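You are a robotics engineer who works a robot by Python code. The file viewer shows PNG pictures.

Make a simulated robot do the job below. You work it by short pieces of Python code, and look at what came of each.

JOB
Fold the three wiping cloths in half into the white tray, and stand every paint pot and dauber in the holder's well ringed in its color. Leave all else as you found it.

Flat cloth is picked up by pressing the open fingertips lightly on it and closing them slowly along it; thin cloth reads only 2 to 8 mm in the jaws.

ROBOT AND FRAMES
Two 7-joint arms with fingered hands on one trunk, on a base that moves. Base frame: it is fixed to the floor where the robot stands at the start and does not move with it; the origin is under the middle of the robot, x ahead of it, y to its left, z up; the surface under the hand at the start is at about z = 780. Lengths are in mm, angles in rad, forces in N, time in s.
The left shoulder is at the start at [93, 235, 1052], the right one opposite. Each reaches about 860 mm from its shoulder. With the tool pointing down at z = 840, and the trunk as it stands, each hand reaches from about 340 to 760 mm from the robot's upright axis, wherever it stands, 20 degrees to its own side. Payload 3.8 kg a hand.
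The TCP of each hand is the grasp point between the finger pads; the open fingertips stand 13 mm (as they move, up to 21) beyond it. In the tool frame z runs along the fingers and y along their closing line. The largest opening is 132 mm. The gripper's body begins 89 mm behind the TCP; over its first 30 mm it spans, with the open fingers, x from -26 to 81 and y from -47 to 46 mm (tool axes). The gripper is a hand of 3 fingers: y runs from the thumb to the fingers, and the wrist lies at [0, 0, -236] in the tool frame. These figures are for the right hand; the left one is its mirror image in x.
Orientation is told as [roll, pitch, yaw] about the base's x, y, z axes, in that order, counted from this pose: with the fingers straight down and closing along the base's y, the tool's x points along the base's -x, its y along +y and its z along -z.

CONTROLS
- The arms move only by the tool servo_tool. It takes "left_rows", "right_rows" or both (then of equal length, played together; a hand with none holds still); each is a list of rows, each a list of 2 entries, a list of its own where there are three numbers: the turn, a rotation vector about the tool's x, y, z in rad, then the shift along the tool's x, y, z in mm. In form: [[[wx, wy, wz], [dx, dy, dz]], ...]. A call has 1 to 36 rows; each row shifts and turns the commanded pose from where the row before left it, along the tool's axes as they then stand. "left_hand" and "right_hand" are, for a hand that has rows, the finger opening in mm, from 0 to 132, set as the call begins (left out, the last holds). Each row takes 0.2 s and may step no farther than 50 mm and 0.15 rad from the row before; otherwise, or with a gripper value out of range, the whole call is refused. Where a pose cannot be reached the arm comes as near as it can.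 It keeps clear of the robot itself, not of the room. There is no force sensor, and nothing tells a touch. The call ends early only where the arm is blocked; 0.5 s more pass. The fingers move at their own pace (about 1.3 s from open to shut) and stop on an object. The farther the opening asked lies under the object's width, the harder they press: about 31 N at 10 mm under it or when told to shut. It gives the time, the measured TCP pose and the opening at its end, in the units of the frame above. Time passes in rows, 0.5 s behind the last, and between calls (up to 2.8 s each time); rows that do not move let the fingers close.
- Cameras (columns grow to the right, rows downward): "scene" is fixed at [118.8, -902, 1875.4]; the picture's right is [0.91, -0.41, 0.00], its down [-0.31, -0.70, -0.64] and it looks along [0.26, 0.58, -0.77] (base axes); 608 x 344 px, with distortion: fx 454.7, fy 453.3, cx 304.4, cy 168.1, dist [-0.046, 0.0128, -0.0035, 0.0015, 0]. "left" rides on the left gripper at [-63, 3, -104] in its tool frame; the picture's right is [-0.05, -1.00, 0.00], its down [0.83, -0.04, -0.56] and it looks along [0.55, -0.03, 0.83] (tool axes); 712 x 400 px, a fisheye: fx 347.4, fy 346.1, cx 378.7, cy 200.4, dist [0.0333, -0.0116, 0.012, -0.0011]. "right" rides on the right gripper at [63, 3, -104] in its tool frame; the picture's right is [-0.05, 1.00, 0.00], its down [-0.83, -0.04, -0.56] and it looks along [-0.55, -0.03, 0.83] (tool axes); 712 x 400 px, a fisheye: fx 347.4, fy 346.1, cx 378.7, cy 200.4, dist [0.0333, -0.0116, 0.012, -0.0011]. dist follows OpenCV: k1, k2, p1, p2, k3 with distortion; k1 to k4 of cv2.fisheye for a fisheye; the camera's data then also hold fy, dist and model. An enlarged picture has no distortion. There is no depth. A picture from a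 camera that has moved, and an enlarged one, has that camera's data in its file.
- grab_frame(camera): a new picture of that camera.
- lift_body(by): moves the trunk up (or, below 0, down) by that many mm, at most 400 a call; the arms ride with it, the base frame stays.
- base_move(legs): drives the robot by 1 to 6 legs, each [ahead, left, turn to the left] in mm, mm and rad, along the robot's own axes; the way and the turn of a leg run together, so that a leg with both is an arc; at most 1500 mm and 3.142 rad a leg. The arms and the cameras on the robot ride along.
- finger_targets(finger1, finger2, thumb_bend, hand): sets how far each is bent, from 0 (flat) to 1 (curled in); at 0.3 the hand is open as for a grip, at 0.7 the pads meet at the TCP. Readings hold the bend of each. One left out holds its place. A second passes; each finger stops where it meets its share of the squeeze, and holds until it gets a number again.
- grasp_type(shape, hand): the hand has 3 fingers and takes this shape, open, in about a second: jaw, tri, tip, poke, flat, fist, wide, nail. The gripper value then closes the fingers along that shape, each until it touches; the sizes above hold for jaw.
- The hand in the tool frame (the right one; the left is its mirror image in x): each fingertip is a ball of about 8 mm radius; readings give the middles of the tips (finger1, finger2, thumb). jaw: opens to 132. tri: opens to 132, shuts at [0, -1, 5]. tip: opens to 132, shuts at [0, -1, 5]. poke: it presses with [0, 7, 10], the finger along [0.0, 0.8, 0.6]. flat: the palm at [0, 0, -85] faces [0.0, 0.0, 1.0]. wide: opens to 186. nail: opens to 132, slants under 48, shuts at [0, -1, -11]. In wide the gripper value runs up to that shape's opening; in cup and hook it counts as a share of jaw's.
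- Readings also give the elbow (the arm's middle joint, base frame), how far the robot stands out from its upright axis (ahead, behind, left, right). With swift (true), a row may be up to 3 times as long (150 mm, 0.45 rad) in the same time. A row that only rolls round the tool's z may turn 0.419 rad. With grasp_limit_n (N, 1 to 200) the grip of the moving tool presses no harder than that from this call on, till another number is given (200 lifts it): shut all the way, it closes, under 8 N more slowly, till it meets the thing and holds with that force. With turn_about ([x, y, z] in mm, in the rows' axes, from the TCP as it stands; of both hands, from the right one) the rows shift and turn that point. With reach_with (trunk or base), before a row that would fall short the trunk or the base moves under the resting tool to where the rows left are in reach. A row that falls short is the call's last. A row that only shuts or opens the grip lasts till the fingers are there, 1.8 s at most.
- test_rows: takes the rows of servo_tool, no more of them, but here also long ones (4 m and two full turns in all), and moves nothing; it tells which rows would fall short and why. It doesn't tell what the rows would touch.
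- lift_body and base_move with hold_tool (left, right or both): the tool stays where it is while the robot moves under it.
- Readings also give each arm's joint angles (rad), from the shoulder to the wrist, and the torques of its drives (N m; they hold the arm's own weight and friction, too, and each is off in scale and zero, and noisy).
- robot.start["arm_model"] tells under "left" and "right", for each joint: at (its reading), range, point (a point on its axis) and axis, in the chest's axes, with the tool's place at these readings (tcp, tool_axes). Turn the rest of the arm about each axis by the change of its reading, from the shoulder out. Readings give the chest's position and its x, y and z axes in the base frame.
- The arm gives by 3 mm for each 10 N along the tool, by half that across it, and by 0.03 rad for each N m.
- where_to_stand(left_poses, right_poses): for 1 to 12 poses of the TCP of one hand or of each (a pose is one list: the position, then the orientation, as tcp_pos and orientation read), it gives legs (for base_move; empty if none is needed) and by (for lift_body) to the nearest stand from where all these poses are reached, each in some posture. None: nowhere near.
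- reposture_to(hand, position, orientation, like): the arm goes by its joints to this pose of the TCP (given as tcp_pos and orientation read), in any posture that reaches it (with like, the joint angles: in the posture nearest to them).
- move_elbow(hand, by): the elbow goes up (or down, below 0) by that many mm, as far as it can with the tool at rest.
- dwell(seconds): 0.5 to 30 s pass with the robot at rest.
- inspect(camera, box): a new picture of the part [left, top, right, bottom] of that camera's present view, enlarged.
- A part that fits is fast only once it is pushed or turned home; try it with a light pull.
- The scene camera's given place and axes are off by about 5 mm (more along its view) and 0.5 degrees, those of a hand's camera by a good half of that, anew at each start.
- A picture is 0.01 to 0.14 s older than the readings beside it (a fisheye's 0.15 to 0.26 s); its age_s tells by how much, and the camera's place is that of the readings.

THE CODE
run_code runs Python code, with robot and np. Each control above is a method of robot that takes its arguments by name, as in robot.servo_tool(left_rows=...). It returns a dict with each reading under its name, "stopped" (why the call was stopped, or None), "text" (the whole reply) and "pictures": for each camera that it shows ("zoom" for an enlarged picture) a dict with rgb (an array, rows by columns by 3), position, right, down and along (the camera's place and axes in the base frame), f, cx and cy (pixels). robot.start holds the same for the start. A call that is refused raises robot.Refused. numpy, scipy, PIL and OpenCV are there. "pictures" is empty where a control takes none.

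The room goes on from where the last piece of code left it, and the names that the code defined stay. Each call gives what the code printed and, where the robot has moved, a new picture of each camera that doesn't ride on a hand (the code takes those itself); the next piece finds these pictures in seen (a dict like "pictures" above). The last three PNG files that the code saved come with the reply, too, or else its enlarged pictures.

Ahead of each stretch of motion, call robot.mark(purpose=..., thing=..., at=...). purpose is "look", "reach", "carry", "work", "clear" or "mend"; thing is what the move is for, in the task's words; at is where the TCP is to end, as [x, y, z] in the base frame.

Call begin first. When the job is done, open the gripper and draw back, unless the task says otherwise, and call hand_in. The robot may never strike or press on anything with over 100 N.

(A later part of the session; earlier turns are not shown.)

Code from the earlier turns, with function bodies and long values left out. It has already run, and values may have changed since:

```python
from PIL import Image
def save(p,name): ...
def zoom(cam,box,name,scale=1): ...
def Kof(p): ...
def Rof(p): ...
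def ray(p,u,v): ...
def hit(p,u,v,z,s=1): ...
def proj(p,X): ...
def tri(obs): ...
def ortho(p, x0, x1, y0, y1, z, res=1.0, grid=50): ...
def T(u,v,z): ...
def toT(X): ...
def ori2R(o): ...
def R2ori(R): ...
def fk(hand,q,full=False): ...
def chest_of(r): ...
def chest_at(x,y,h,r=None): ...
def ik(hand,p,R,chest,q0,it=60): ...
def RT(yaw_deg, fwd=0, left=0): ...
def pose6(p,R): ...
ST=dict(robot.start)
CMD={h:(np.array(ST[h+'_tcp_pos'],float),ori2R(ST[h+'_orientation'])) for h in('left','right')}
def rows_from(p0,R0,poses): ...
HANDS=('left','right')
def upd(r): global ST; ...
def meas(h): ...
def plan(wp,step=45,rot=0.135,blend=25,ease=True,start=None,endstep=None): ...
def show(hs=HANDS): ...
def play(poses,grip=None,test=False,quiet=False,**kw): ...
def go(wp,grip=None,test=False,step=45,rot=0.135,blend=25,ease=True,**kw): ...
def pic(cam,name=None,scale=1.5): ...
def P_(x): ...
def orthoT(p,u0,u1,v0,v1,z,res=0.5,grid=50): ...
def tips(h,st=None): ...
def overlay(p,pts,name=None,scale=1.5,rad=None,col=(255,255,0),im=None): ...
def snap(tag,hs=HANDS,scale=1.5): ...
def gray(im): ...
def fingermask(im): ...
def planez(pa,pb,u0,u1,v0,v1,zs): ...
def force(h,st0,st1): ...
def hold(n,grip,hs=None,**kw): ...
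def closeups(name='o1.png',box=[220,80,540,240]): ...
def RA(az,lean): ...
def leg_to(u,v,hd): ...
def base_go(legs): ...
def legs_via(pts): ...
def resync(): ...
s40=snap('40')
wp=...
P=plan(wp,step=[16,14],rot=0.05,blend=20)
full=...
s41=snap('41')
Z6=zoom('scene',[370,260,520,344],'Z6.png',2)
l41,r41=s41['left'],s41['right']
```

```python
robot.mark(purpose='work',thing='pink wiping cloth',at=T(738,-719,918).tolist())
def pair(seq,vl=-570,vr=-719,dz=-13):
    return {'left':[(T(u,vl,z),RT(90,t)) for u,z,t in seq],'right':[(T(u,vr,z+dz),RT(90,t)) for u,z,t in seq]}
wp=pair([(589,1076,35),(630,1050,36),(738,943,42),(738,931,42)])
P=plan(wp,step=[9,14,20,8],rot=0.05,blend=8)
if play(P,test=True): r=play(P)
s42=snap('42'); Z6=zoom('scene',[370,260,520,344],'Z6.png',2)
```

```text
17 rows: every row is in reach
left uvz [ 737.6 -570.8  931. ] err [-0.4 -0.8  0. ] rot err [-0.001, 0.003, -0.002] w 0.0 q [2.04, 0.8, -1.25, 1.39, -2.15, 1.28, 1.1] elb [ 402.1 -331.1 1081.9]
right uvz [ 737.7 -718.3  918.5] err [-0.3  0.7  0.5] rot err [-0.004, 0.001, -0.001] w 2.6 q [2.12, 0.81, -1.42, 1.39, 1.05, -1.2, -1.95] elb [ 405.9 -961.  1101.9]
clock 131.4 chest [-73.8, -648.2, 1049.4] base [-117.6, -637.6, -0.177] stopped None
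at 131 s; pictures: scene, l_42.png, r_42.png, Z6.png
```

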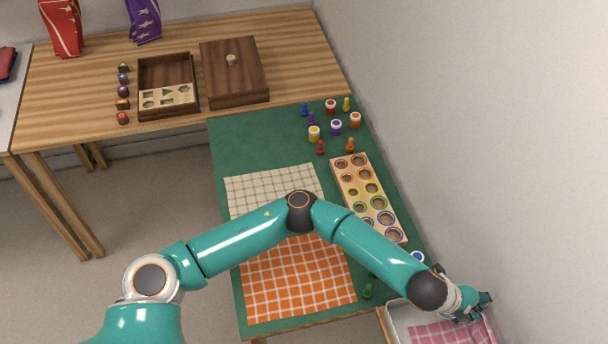

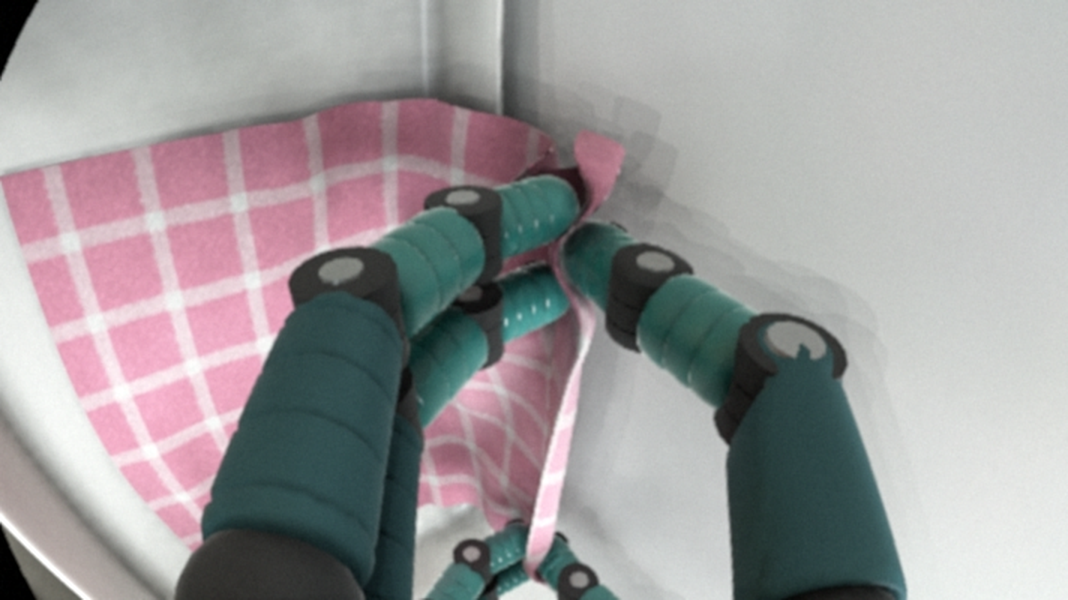

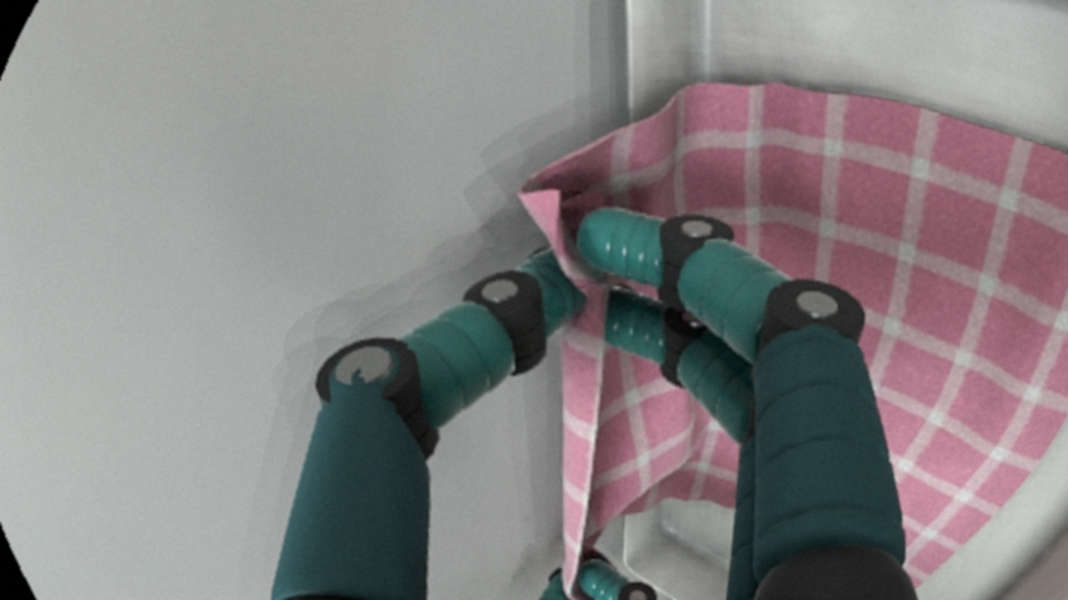

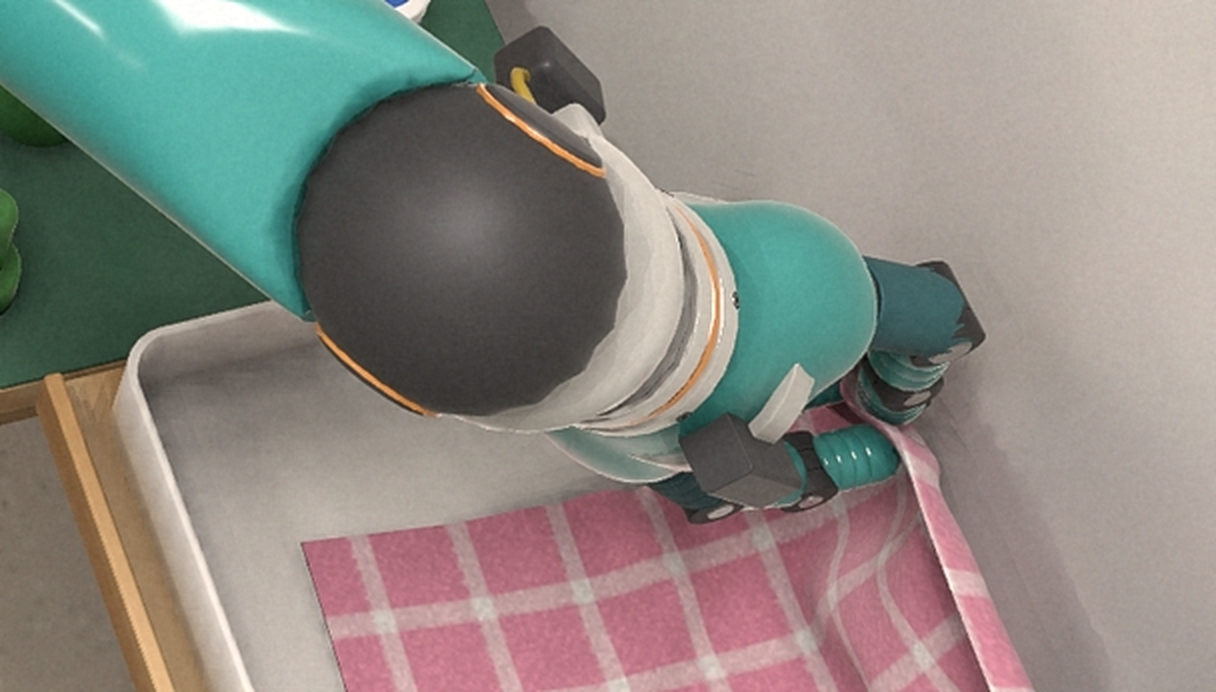

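```python
l42,r42=s42['left'],s42['right']
print('LB',toT(hit(l42,0,177,816,1.5)),toT(hit(Z6,302,544,816,2)),P_(tri([(l42,0,177,1.5),(Z6,302,544,2)])))
print('edge l',[toT(hit(l42,*uv,816,1.5)) for uv in [(60,350),(130,480),(190,548)]],'edge r',[toT(hit(r42,*uv,816,1.5)) for uv in [(1062,425),(1000,505),(917,585),(1066,152),(925,107)]])
wp=pair([(712,918,33),(684,897,22),(662,868,10)],vl=-571,vr=-720)
wp['right']=[(T(714,-720,906),RT(90,33)),(T(690,-720,888),RT(90,22)),(T(671,-720,863),RT(90,10))]
P=plan(wp,step=14,rot=0.08,blend=15)
if play(P,test=True): r=play(P)
s43=snap('43'); 
Image.fromarray(np.hstack([orthoT(s43['left'],550,790,-810,-490,817),orthoT(s43['right'],550,790,-810,-490,817)])).save('o1.png')
```

```text
LB [ 603.5 -539.   816. ] [ 608.1 -543.4  816. ] (array([ 605.9, -541.2,  817.4]), [3.1, 3.1])
edge l [array([ 598.2, -603.6,  816. ]), array([ 593.5, -673.5,  816. ]), array([ 596. , -731.1,  816. ])] edge r [array([ 595.3, -662.3,  816. ]), array([ 596.9, -613.7,  816. ]), array([ 602.9, -538.5,  816. ]), array([ 634. , -752.4,  816. ]), array([ 680.4, -753.4,  816. ])]
9 rows: every row is in reach
left uvz [ 661.6 -571.7  867.9] err [-0.4 -0.7 -0.1] rot err [0.001, -0.001, -0.002] w 0.0 q [2.02, 0.7, -1.2, 1.14, -1.72, 1.57, 0.87] elb [ 409.9 -362.4 1068.9]
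right uvz [ 670.6 -719.8  863.3] err [-0.4  0.2  0.3] rot err [-0.001, -0.003, 0.003] w 2.7 q [2.09, 0.69, -1.36, 1.09, 1.53, -1.48, -2.27] elb [ 413.8 -927.2 1086.8]
clock 133.7 chest [-73.8, -648.3, 1049.5] base [-117.6, -637.6, -0.177] stopped None
at 134 s; pictures: scene, l_43.png, r_43.png, o1.png
```

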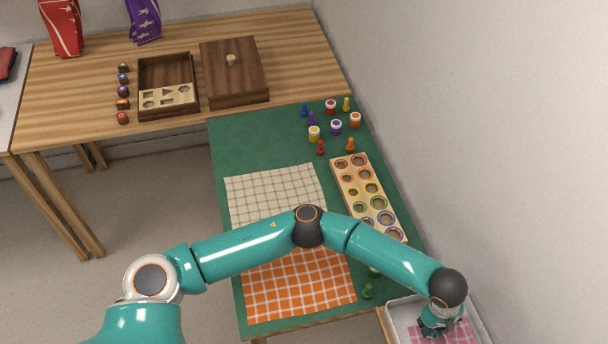

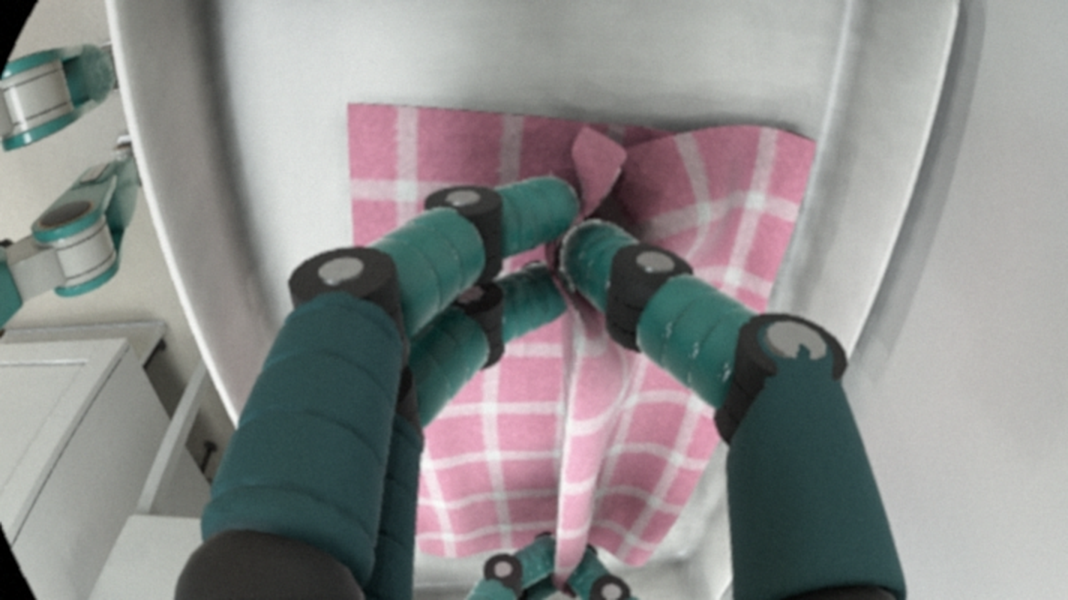

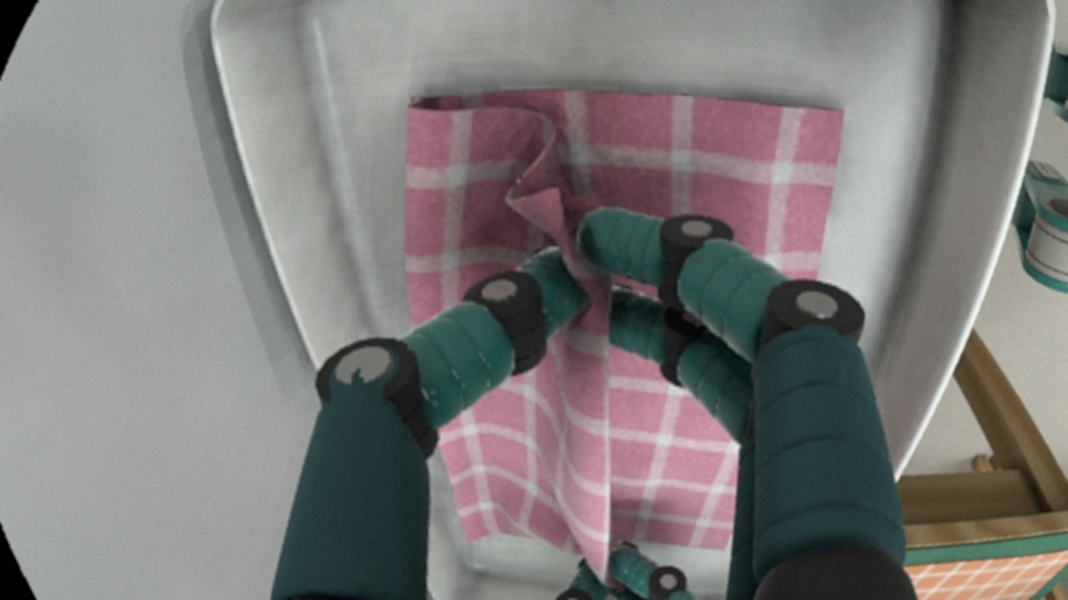

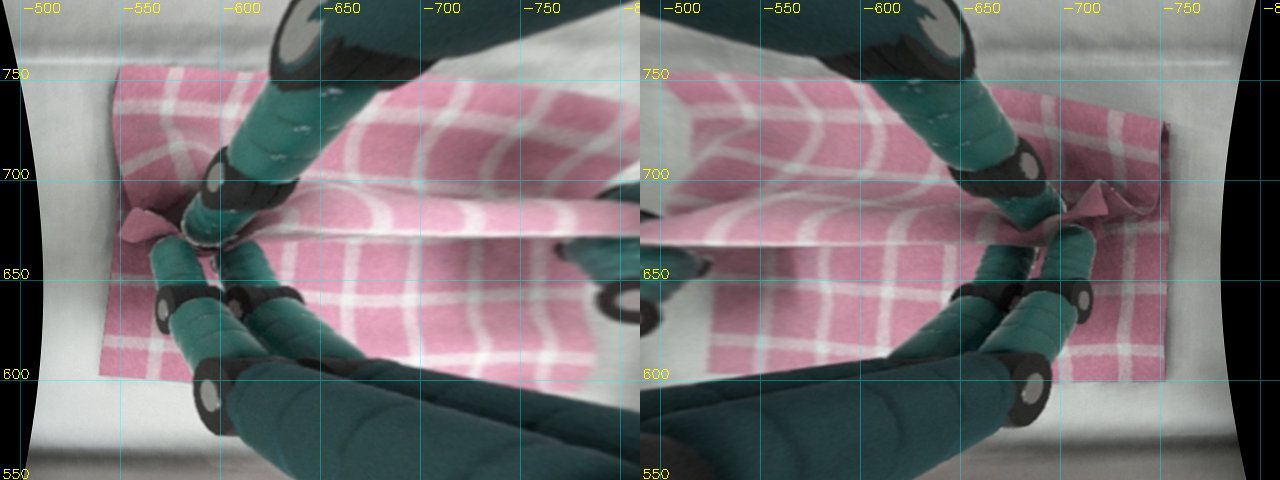

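```python
robot.mark(purpose='work',thing='pink wiping cloth',at=T(630,-719,843).tolist())
wp={'left':[(T(632,-570,862),RT(90,2)),(T(622,-569,843),RT(90,-2))],'right':[(T(643,-720,858),RT(90,2)),(T(630,-718,842),RT(90,-2))]}
P=plan(wp,step=10,rot=0.06,blend=10)
if play(P,test=True): r=play(P)
s44=snap('44'); 
Image.fromarray(np.hstack([orthoT(s44['left'],550,790,-810,-490,819),orthoT(s44['right'],550,790,-810,-490,819)])).save('o1.png')
```

```text
7 rows: every row is in reach
left uvz [ 622.1 -569.4  843.9] err [ 0.1 -0.4  0.9] rot err [0.001, -0.005, -0.004] w 0.0 q [1.98, 0.67, -1.18, 1.1, -1.6, 1.68, 0.85] elb [ 411.5 -366.1 1056. ]
right uvz [ 629.5 -717.8  842.8] err [-0.5  0.2  0.8] rot err [-0.001, -0.004, 0.003] w 2.7 q [2.06, 0.65, -1.33, 1.03, 1.65, -1.61, -2.31] elb [ 415.4 -918.8 1073.2]
clock 135.5 chest [-73.9, -648.3, 1049.5] base [-117.6, -637.6, -0.177] stopped None
at 136 s; pictures: scene, l_44.png, r_44.png, o1.png
```

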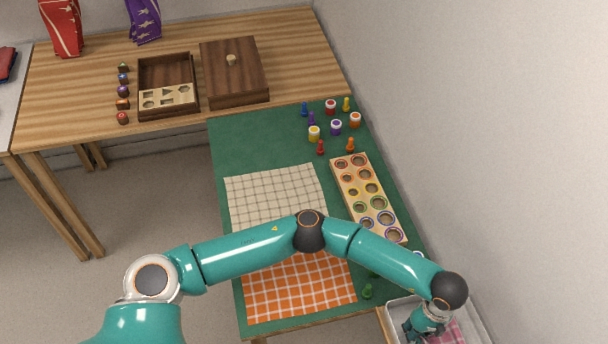

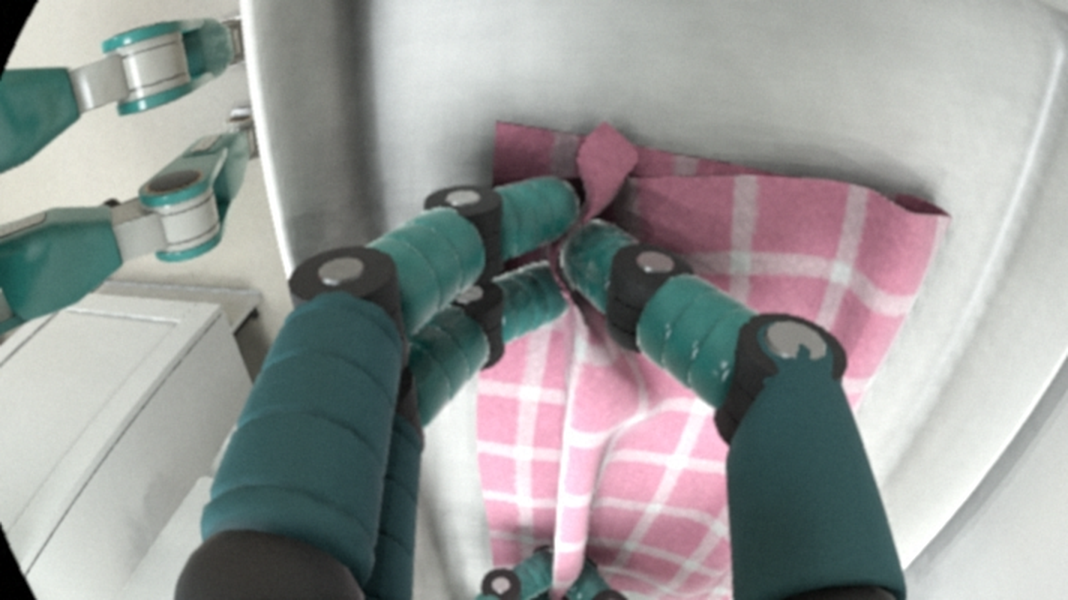

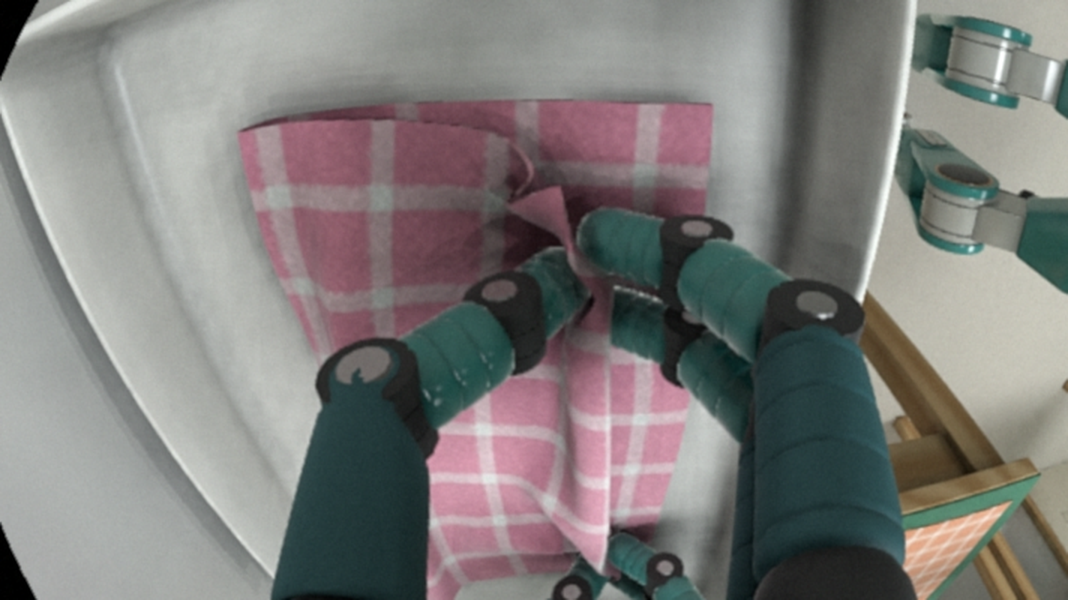

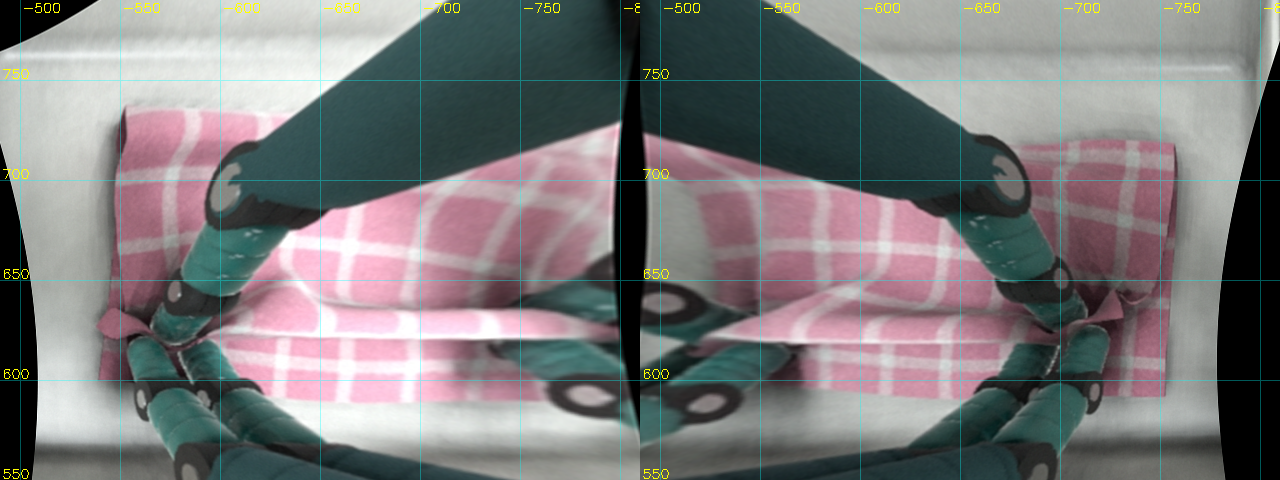

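```python
wp={'left':[(T(629,-570,836),RT(90,-2))],'right':[(T(638,-718,835),RT(90,-2))]}
r=go(wp,step=6,ease=False)
robot.mark(purpose='clear',thing='pink wiping cloth',at=T(630,-718,900).tolist())
P={'left':[(T(u,-570,z),RT(90,-2)) for u,z in [(627,836),(624,836),(622,837),(622,843),(622,852),(622,858)]],
   'right':[(T(u,-718,z),RT(90,-2)) for u,z in [(636,835),(632,835),(630,836),(630,842),(630,851),(630,857)]]}
r=play(P,{'left':24,'right':26},grasp_limit_n=200)
s45=snap('45'); 
Image.fromarray(np.hstack([orthoT(s45['left'],550,790,-810,-490,819),orthoT(s45['right'],550,790,-810,-490,819)])).save('o1.png')
```

```text
left uvz [ 628.  -570.4  842.9] err [-1.  -0.4  6.9] rot err [-0.001, -0.004, -0.004] w 0.0 q [1.99, 0.65, -1.19, 1.04, -1.6, 1.68, 0.82] elb [ 412.  -374.3 1055.1]
right uvz [ 637.  -718.1  836.9] err [-1.  -0.1  1.9] rot err [-0.001, -0.005, 0.003] w 2.6 q [2.05, 0.63, -1.33, 0.97, 1.64, -1.6, -2.35] elb [ 417.  -910.1 1069.1]
clock 136.4 chest [-75.2, -648.2, 1049.6] base [-117.6, -637.6, -0.177] stopped None
left uvz [ 621.6 -569.7  857.9] err [-0.4  0.3 -0.1] rot err [0.002, 0.002, -0.004] w 24.8 q [2.01, 0.67, -1.18, 1.08, -1.59, 1.7, 0.84] elb [ 411.1 -369.3 1063.1]
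right uvz [ 630.2 -718.1  857.2] err [ 0.2 -0.1  0.2] rot err [-0.003, -0.003, 0.003] w 27.2 q [2.09, 0.66, -1.34, 1.02, 1.67, -1.62, -2.31] elb [ 415.1 -917.6 1083.1]
clock 138.2 chest [-73.5, -648.2, 1049.8] base [-117.6, -637.6, -0.177] stopped None
at 138 s; pictures: scene, l_45.png, r_45.png, o1.png
```

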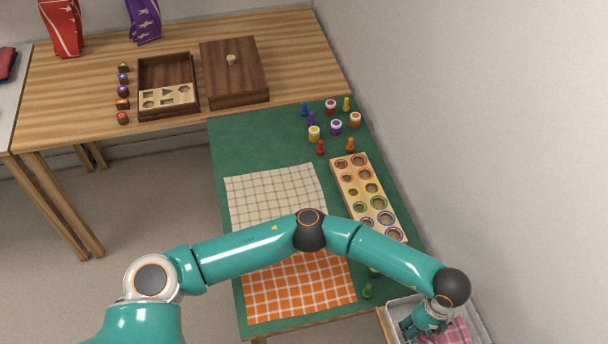

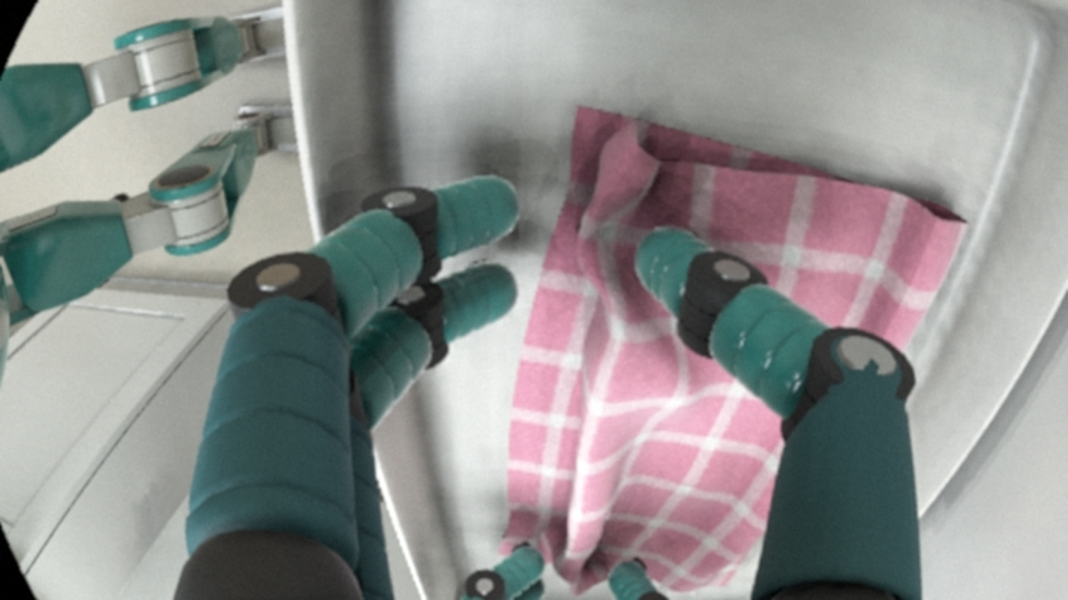

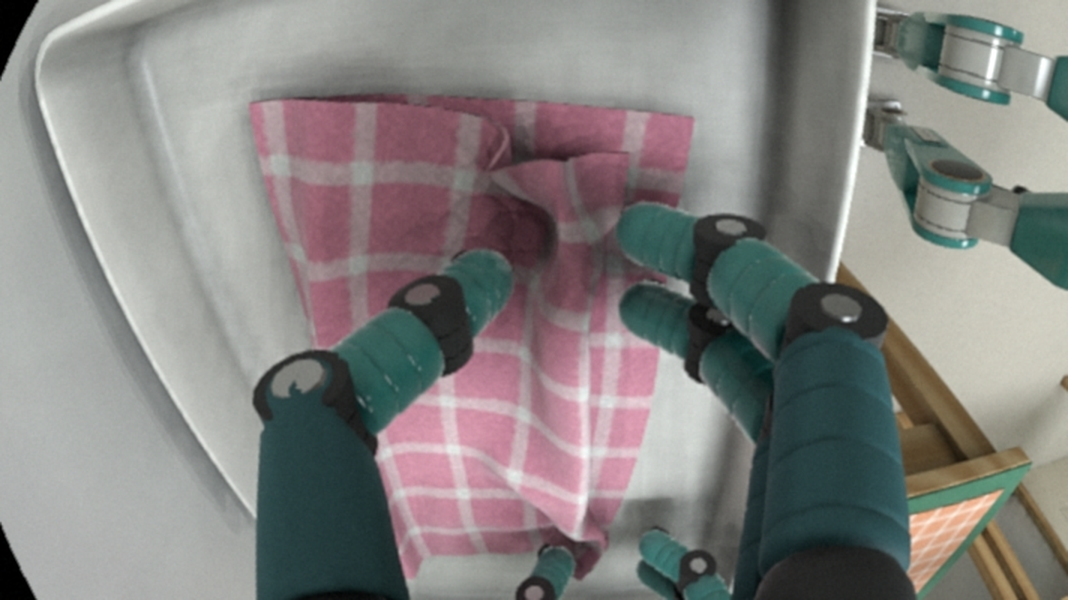

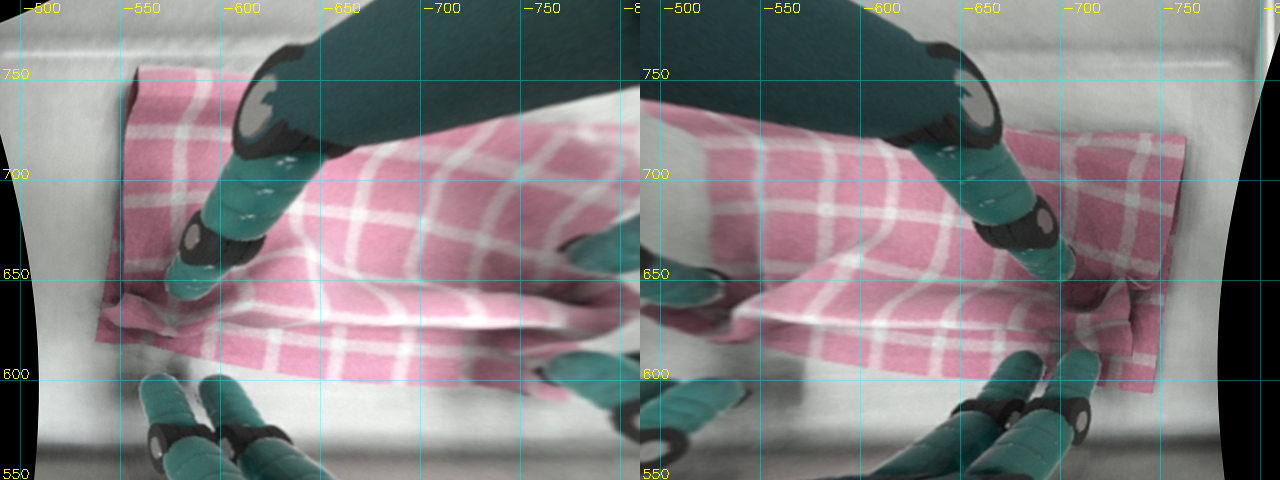

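```python
zl=robot.inspect(camera='left',box=[330,50,510,300])['pictures']['zoom']; zr=robot.inspect(camera='right',box=[290,50,480,390])['pictures']['zoom']
Image.fromarray(np.hstack([zl['rgb'],zr['rgb']])).save('o1.png')
Z6=zoom('scene',[385,290,490,344],'Z6.png',2)
```

```text
at 138 s; pictures: o1.png, Z6.png
```

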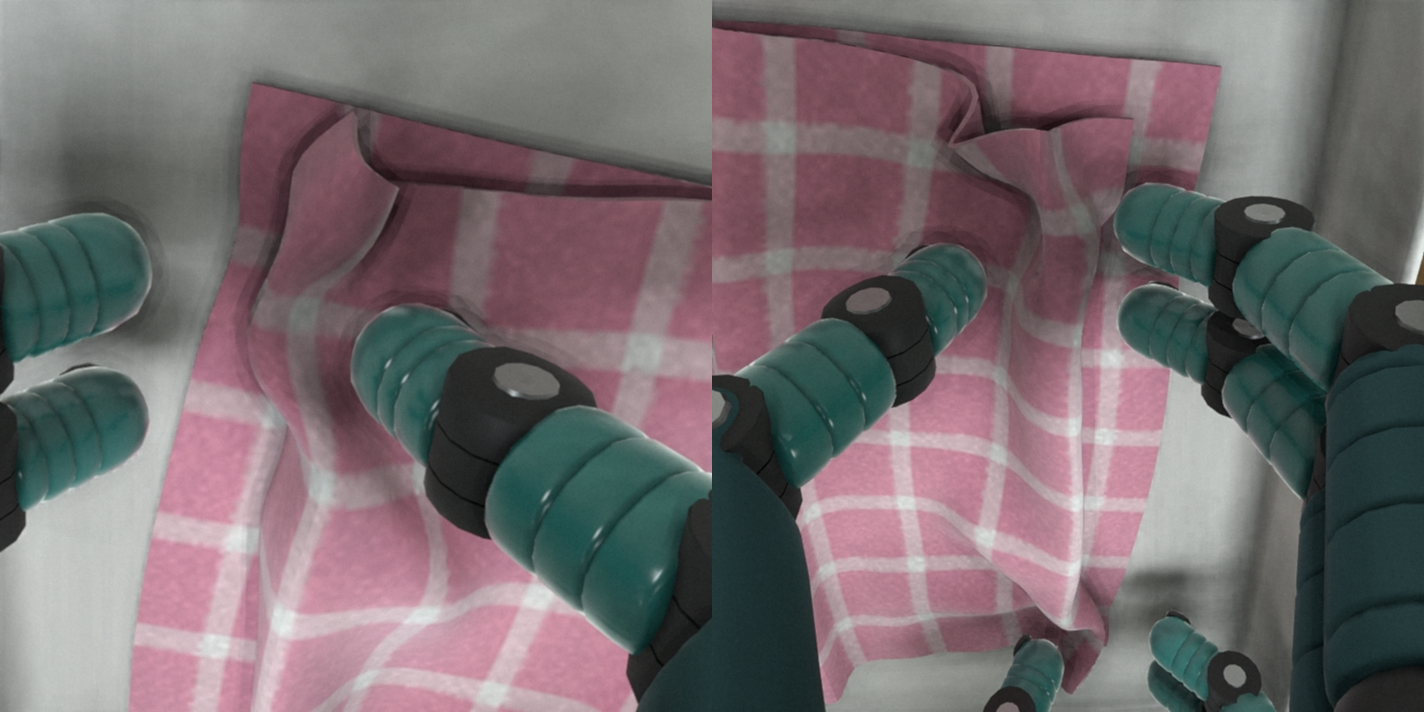

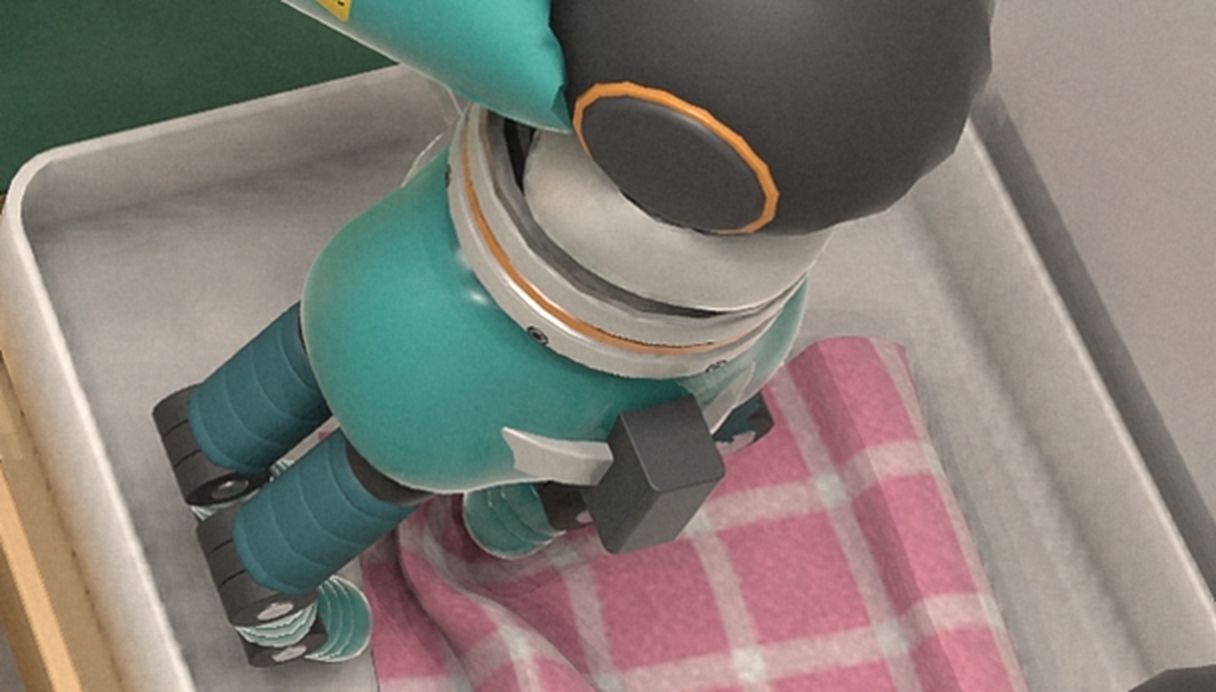

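```python
wp={'left':[(T(618,-565,915),RT(90,2)),(T(383,-240,900),RT(90,-1)),(T(383,-240,795),RT(90,-1))],'right':[(T(625,-715,915),RT(90,2)),(T(383,-402,900),RT(90,-1)),(T(383,-402,795),RT(90,-1))]}
go(wp,test=True)
wp={'left':[(T(618,-565,915),RT(90,2)),(T(383,-240,900),RT(90,-1)),(T(383,-240,795),RT(90,-1)),(T(390,-240,1010),RT(90,15))],'right':[(T(625,-715,915),RT(90,2)),(T(383,-402,900),RT(90,-1)),(T(383,-402,795),RT(90,-1)),(T(390,-402,1010),RT(90,15))]}
go(wp,test=True)
ch=chest_of(ST)
for h,v in(('left',-240),('right',-402)):
    q,e,er,P_k=ik(h,T(383,v,795),RT(90),ch,ST[h+'_joint angles']); print(h,np.round(q,2).tolist(),e,toT(P_k[3]))
print('orange from r40',[toT(hit(s40['right'],*uv,776,1.5)) for uv in [(826,270),(1040,479)]],'l40',toT(hit(s40['left'],277,45,779,1.5)))
```

```text
15 rows: every row is in reach
19 rows: every row is in reach
left [0.31, 1.61, 0.19, 2.11, -1.58, 1.55, 0.63] 0.007033729235682065 [ 124.8  -89.3 1037.7]
right [2.19, -0.05, -1.38, 1.08, 1.61, -1.49, -1.55] 0.002010962959607854 [ 360.2 -699.3 1054.6]
orange from r40 [array([ 527.3, -422.9,  776. ]), array([ 244.9, -203.7,  776. ])] l40 [ 524.2 -435.   779. ]
at 138 s; pictures: scene
```

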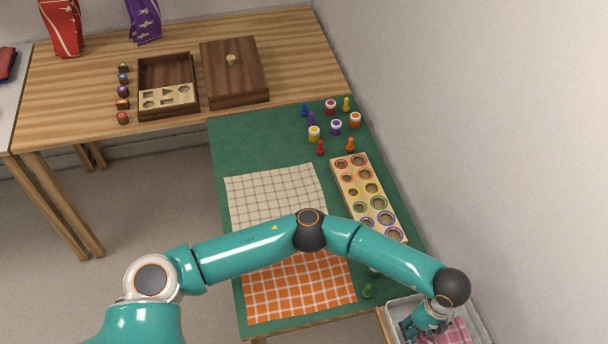

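```python
robot.mark(purpose='reach',thing='orange wiping cloth',at=T(384,-392,794).tolist())
wp={'left':[(T(616,-563,912),RT(90,2)),(T(470,-355,905),RT(90,0)),(T(384,-241,860),RT(90,-1))],'right':[(T(623,-712,912),RT(90,2)),(T(475,-505,905),RT(90,0)),(T(384,-392,860),RT(90,-1))]}
P=plan(wp,step=[30,45,45],blend=40)
if play(P,test=True): r=play(P,{'left':34,'right':34})
s46=snap('46')
Image.fromarray(np.hstack([orthoT(s46['left'],210,560,-480,-160,778),orthoT(s46['right'],210,560,-480,-160,773)])).save('o1.png')
Z6=zoom('scene',[385,285,495,344],'Z6.png',2)
```

```text
13 rows: every row is in reach
left uvz [ 383.6 -241.2  859.8] err [-0.4 -0.2 -0.2] rot err [-0.003, -0.005, 0.0] w 33.9 q [1.52, 2.01, -1.08, 2.15, -1.3, 1.37, 0.56] elb [ 123.9 -109.2 1151.1]
right uvz [ 383.2 -391.8  859.6] err [-0.8  0.2 -0.4] rot err [-0.003, 0.002, 0.005] w 33.4 q [2.32, -0.06, -1.33, 0.98, 1.72, -1.57, -1.61] elb [ 349.3 -688.  1094.2]
clock 141.5 chest [-73.7, -648.2, 1050.2] base [-117.6, -637.6, -0.177] stopped None
at 141 s; pictures: scene, r_46.png, o1.png, Z6.png
```

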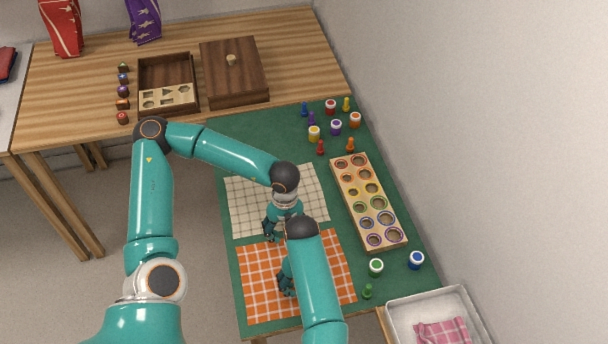

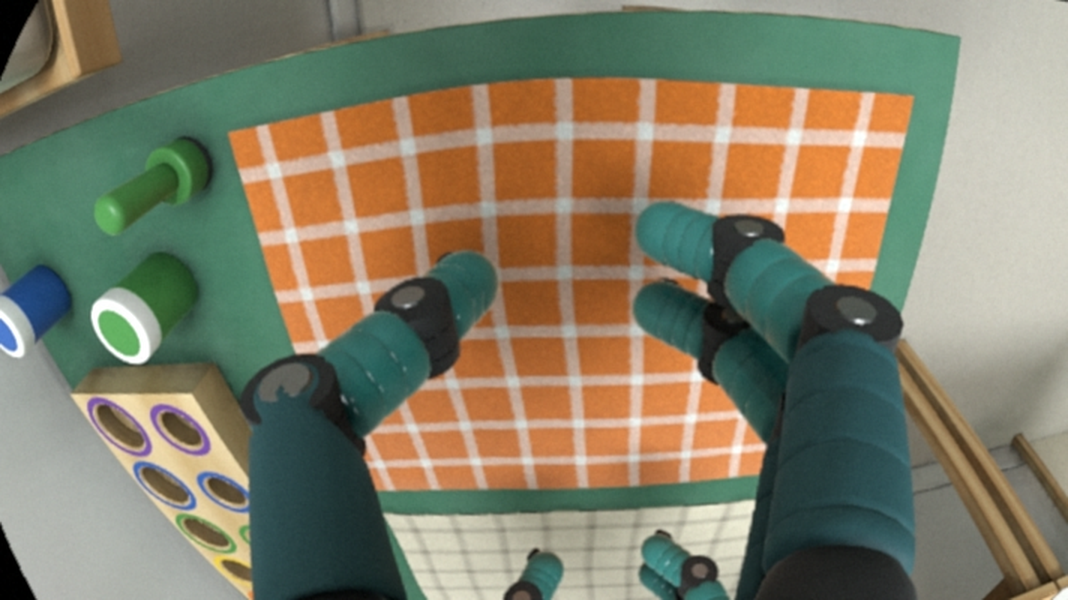

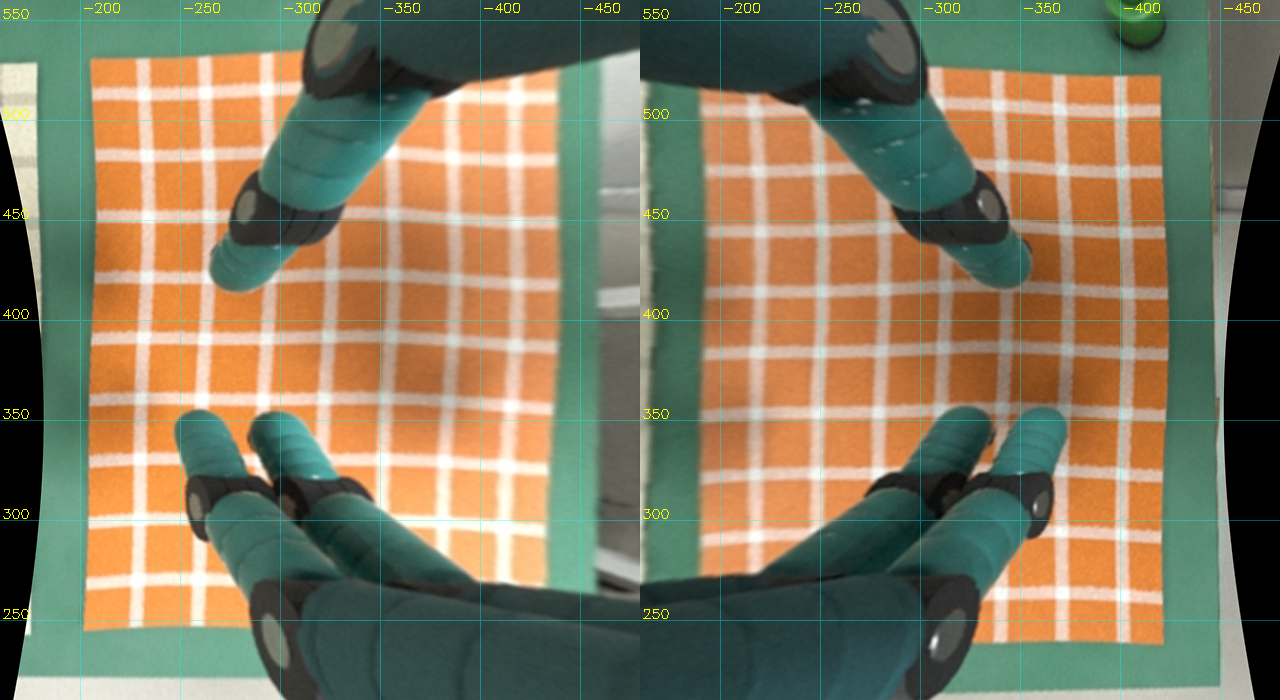

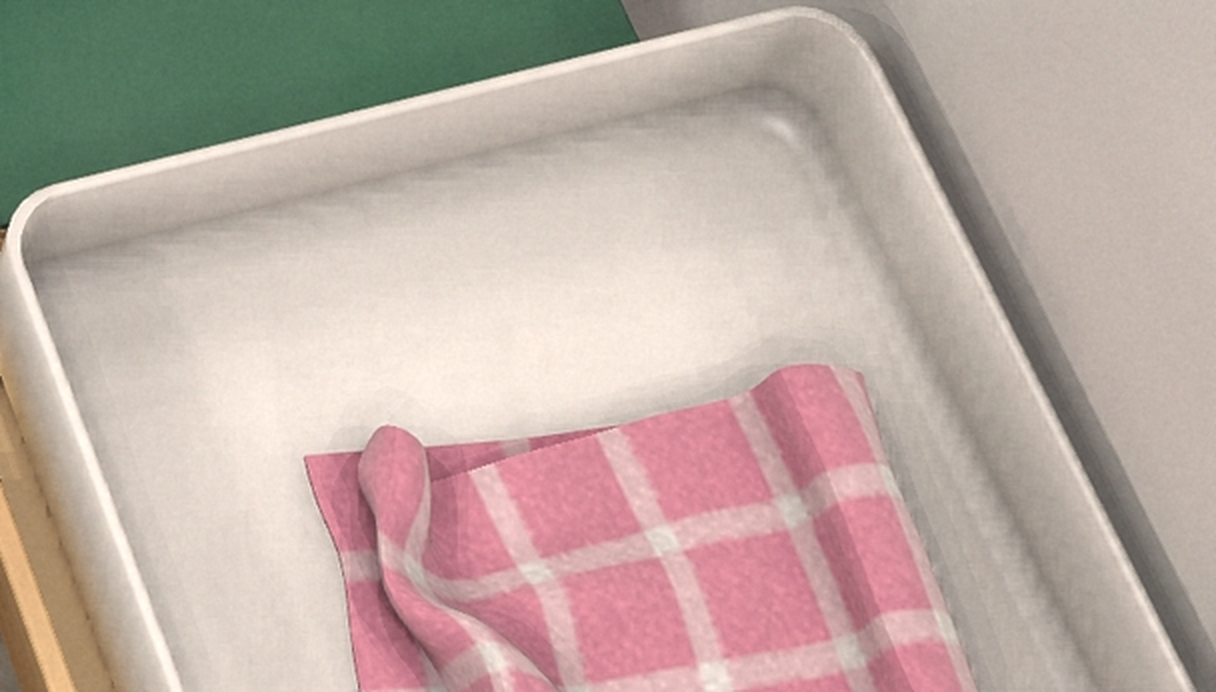

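```python
wp={'left':[(T(389,-238,812),RT(90,-1)),(T(389,-238,795),RT(90,-1))],'right':[(T(379.5,-391,809),RT(90,-1)),(T(379.5,-391,792.3),RT(90,-1))]}
STa=dict(ST)
r=go(wp,step=[22,9],blend=5)
print(force('left',STa,ST),force('right',STa,ST))
s47=snap('47')
Image.fromarray(np.hstack([orthoT(s47['left'],210,560,-400,-160,778),orthoT(s47['right'],210,560,-480,-240,773)])).save('o1.png')
```

```text
left uvz [ 389.1 -238.5  796.6] err [ 0.1 -0.5  1.6] rot err [-0.003, -0.005, 0.0] w 34.1 q [1.41, 1.94, -1.15, 2.13, -1.42, 1.22, 0.59] elb [ 142.8 -106.8 1133.8]
right uvz [ 378.8 -390.6  794.1] err [-0.7  0.4  1.8] rot err [-0.002, 0.002, 0.003] w 33.8 q [2.2, -0.1, -1.39, 0.99, 1.64, -1.48, -1.59] elb [ 349.7 -685.7 1054.8]
clock 142.8 chest [-73.9, -648.4, 1050.3] base [-117.6, -637.6, -0.177] stopped None
(array([ 2.8, -0.6,  0.1]), [-0.76, 0.76, -1.3, 0.83, 0.05, -0.08, -0.03]) (array([ 0.8, -0.9,  6.1]), [-1.65, -1.83, -1.9, 0.55, -0.13, 0.16, 0.05])
at 143 s; pictures: scene, l_47.png, r_47.png, o1.png
```

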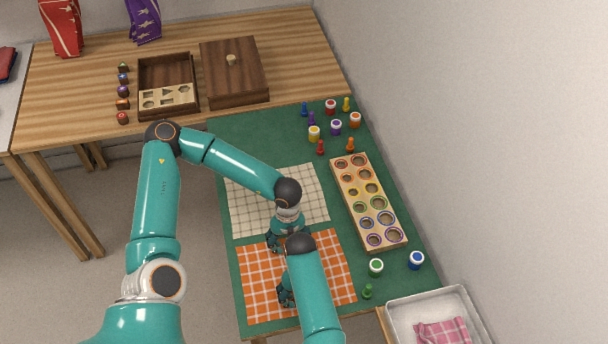

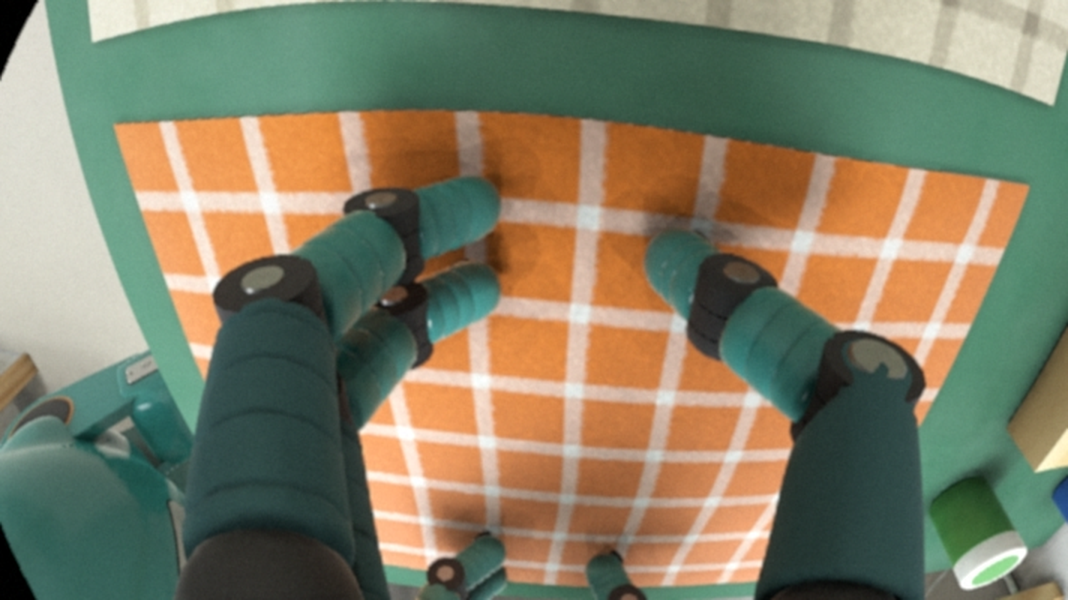

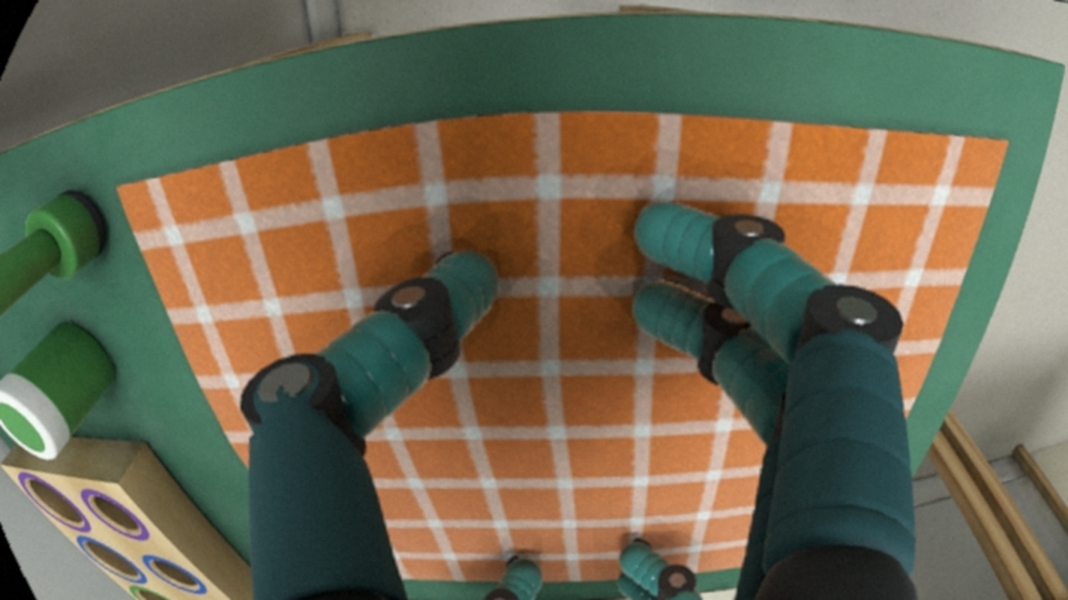

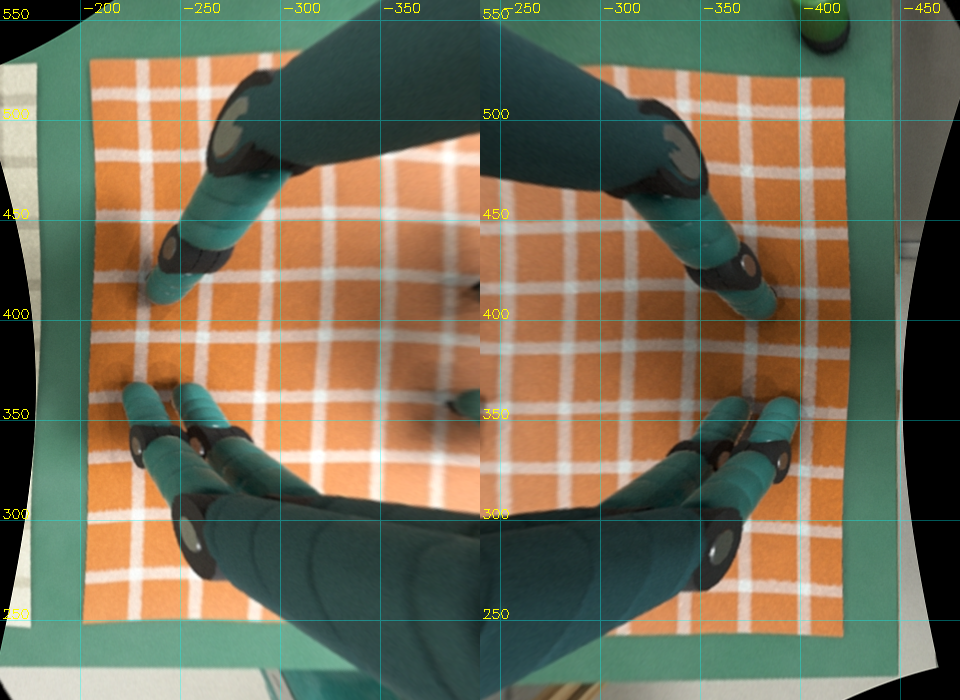

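```python
robot.mark(purpose='work',thing='orange wiping cloth',at=CMD['right'][0].tolist())
r=hold(10,{'left':0,'right':0},grasp_limit_n=7.5)
for h in HANDS: print(h,ST[h+'_fingertips'],ST[h+'_bend'])
```

```text
left uvz [ 388.9 -238.5  795.5] err [-0.1 -0.5  0.5] rot err [0.002, -0.001, -0.001] w 5.4 q [1.41, 1.93, -1.15, 2.13, -1.43, 1.22, 0.59] elb [ 144.8 -106.4 1133. ]
right uvz [ 378.7 -391.   792.7] err [-0.8 -0.   0.4] rot err [-0.0, -0.002, 0.003] w 6.1 q [2.2, -0.09, -1.39, 1.0, 1.64, -1.48, -1.58] elb [ 351.1 -687.6 1053.9]
clock 145.3 chest [-73.6, -648.3, 1050.2] base [-117.6, -637.6, -0.177] stopped None
left [[-12.5, -2.0, 3.3], [11.6, -1.9, 2.9], [-0.4, -15.8, 1.1]] [0.74, 0.74, 0.64]
right [[12.3, -1.5, 3.3], [-11.3, 0.7, 2.4], [0.1, -13.5, 1.8]] [0.74, 0.73, 0.65]
at 145 s; pictures: scene
```

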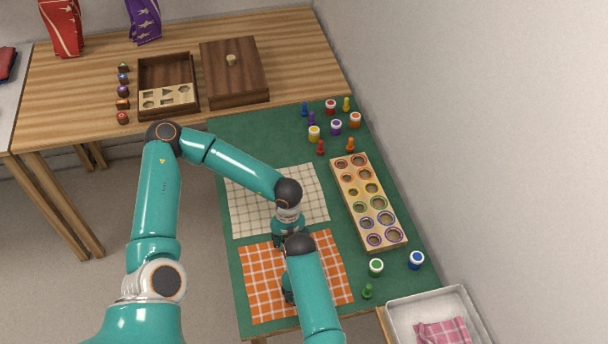

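```python
s48=snap('48'); closeups();
Image.fromarray(np.hstack([orthoT(s48['left'],210,560,-400,-160,778),orthoT(s48['right'],210,560,-480,-240,773)])).save('o2.png')
```

```text
at 145 s; pictures: r_48.png, o1.png, o2.png
```

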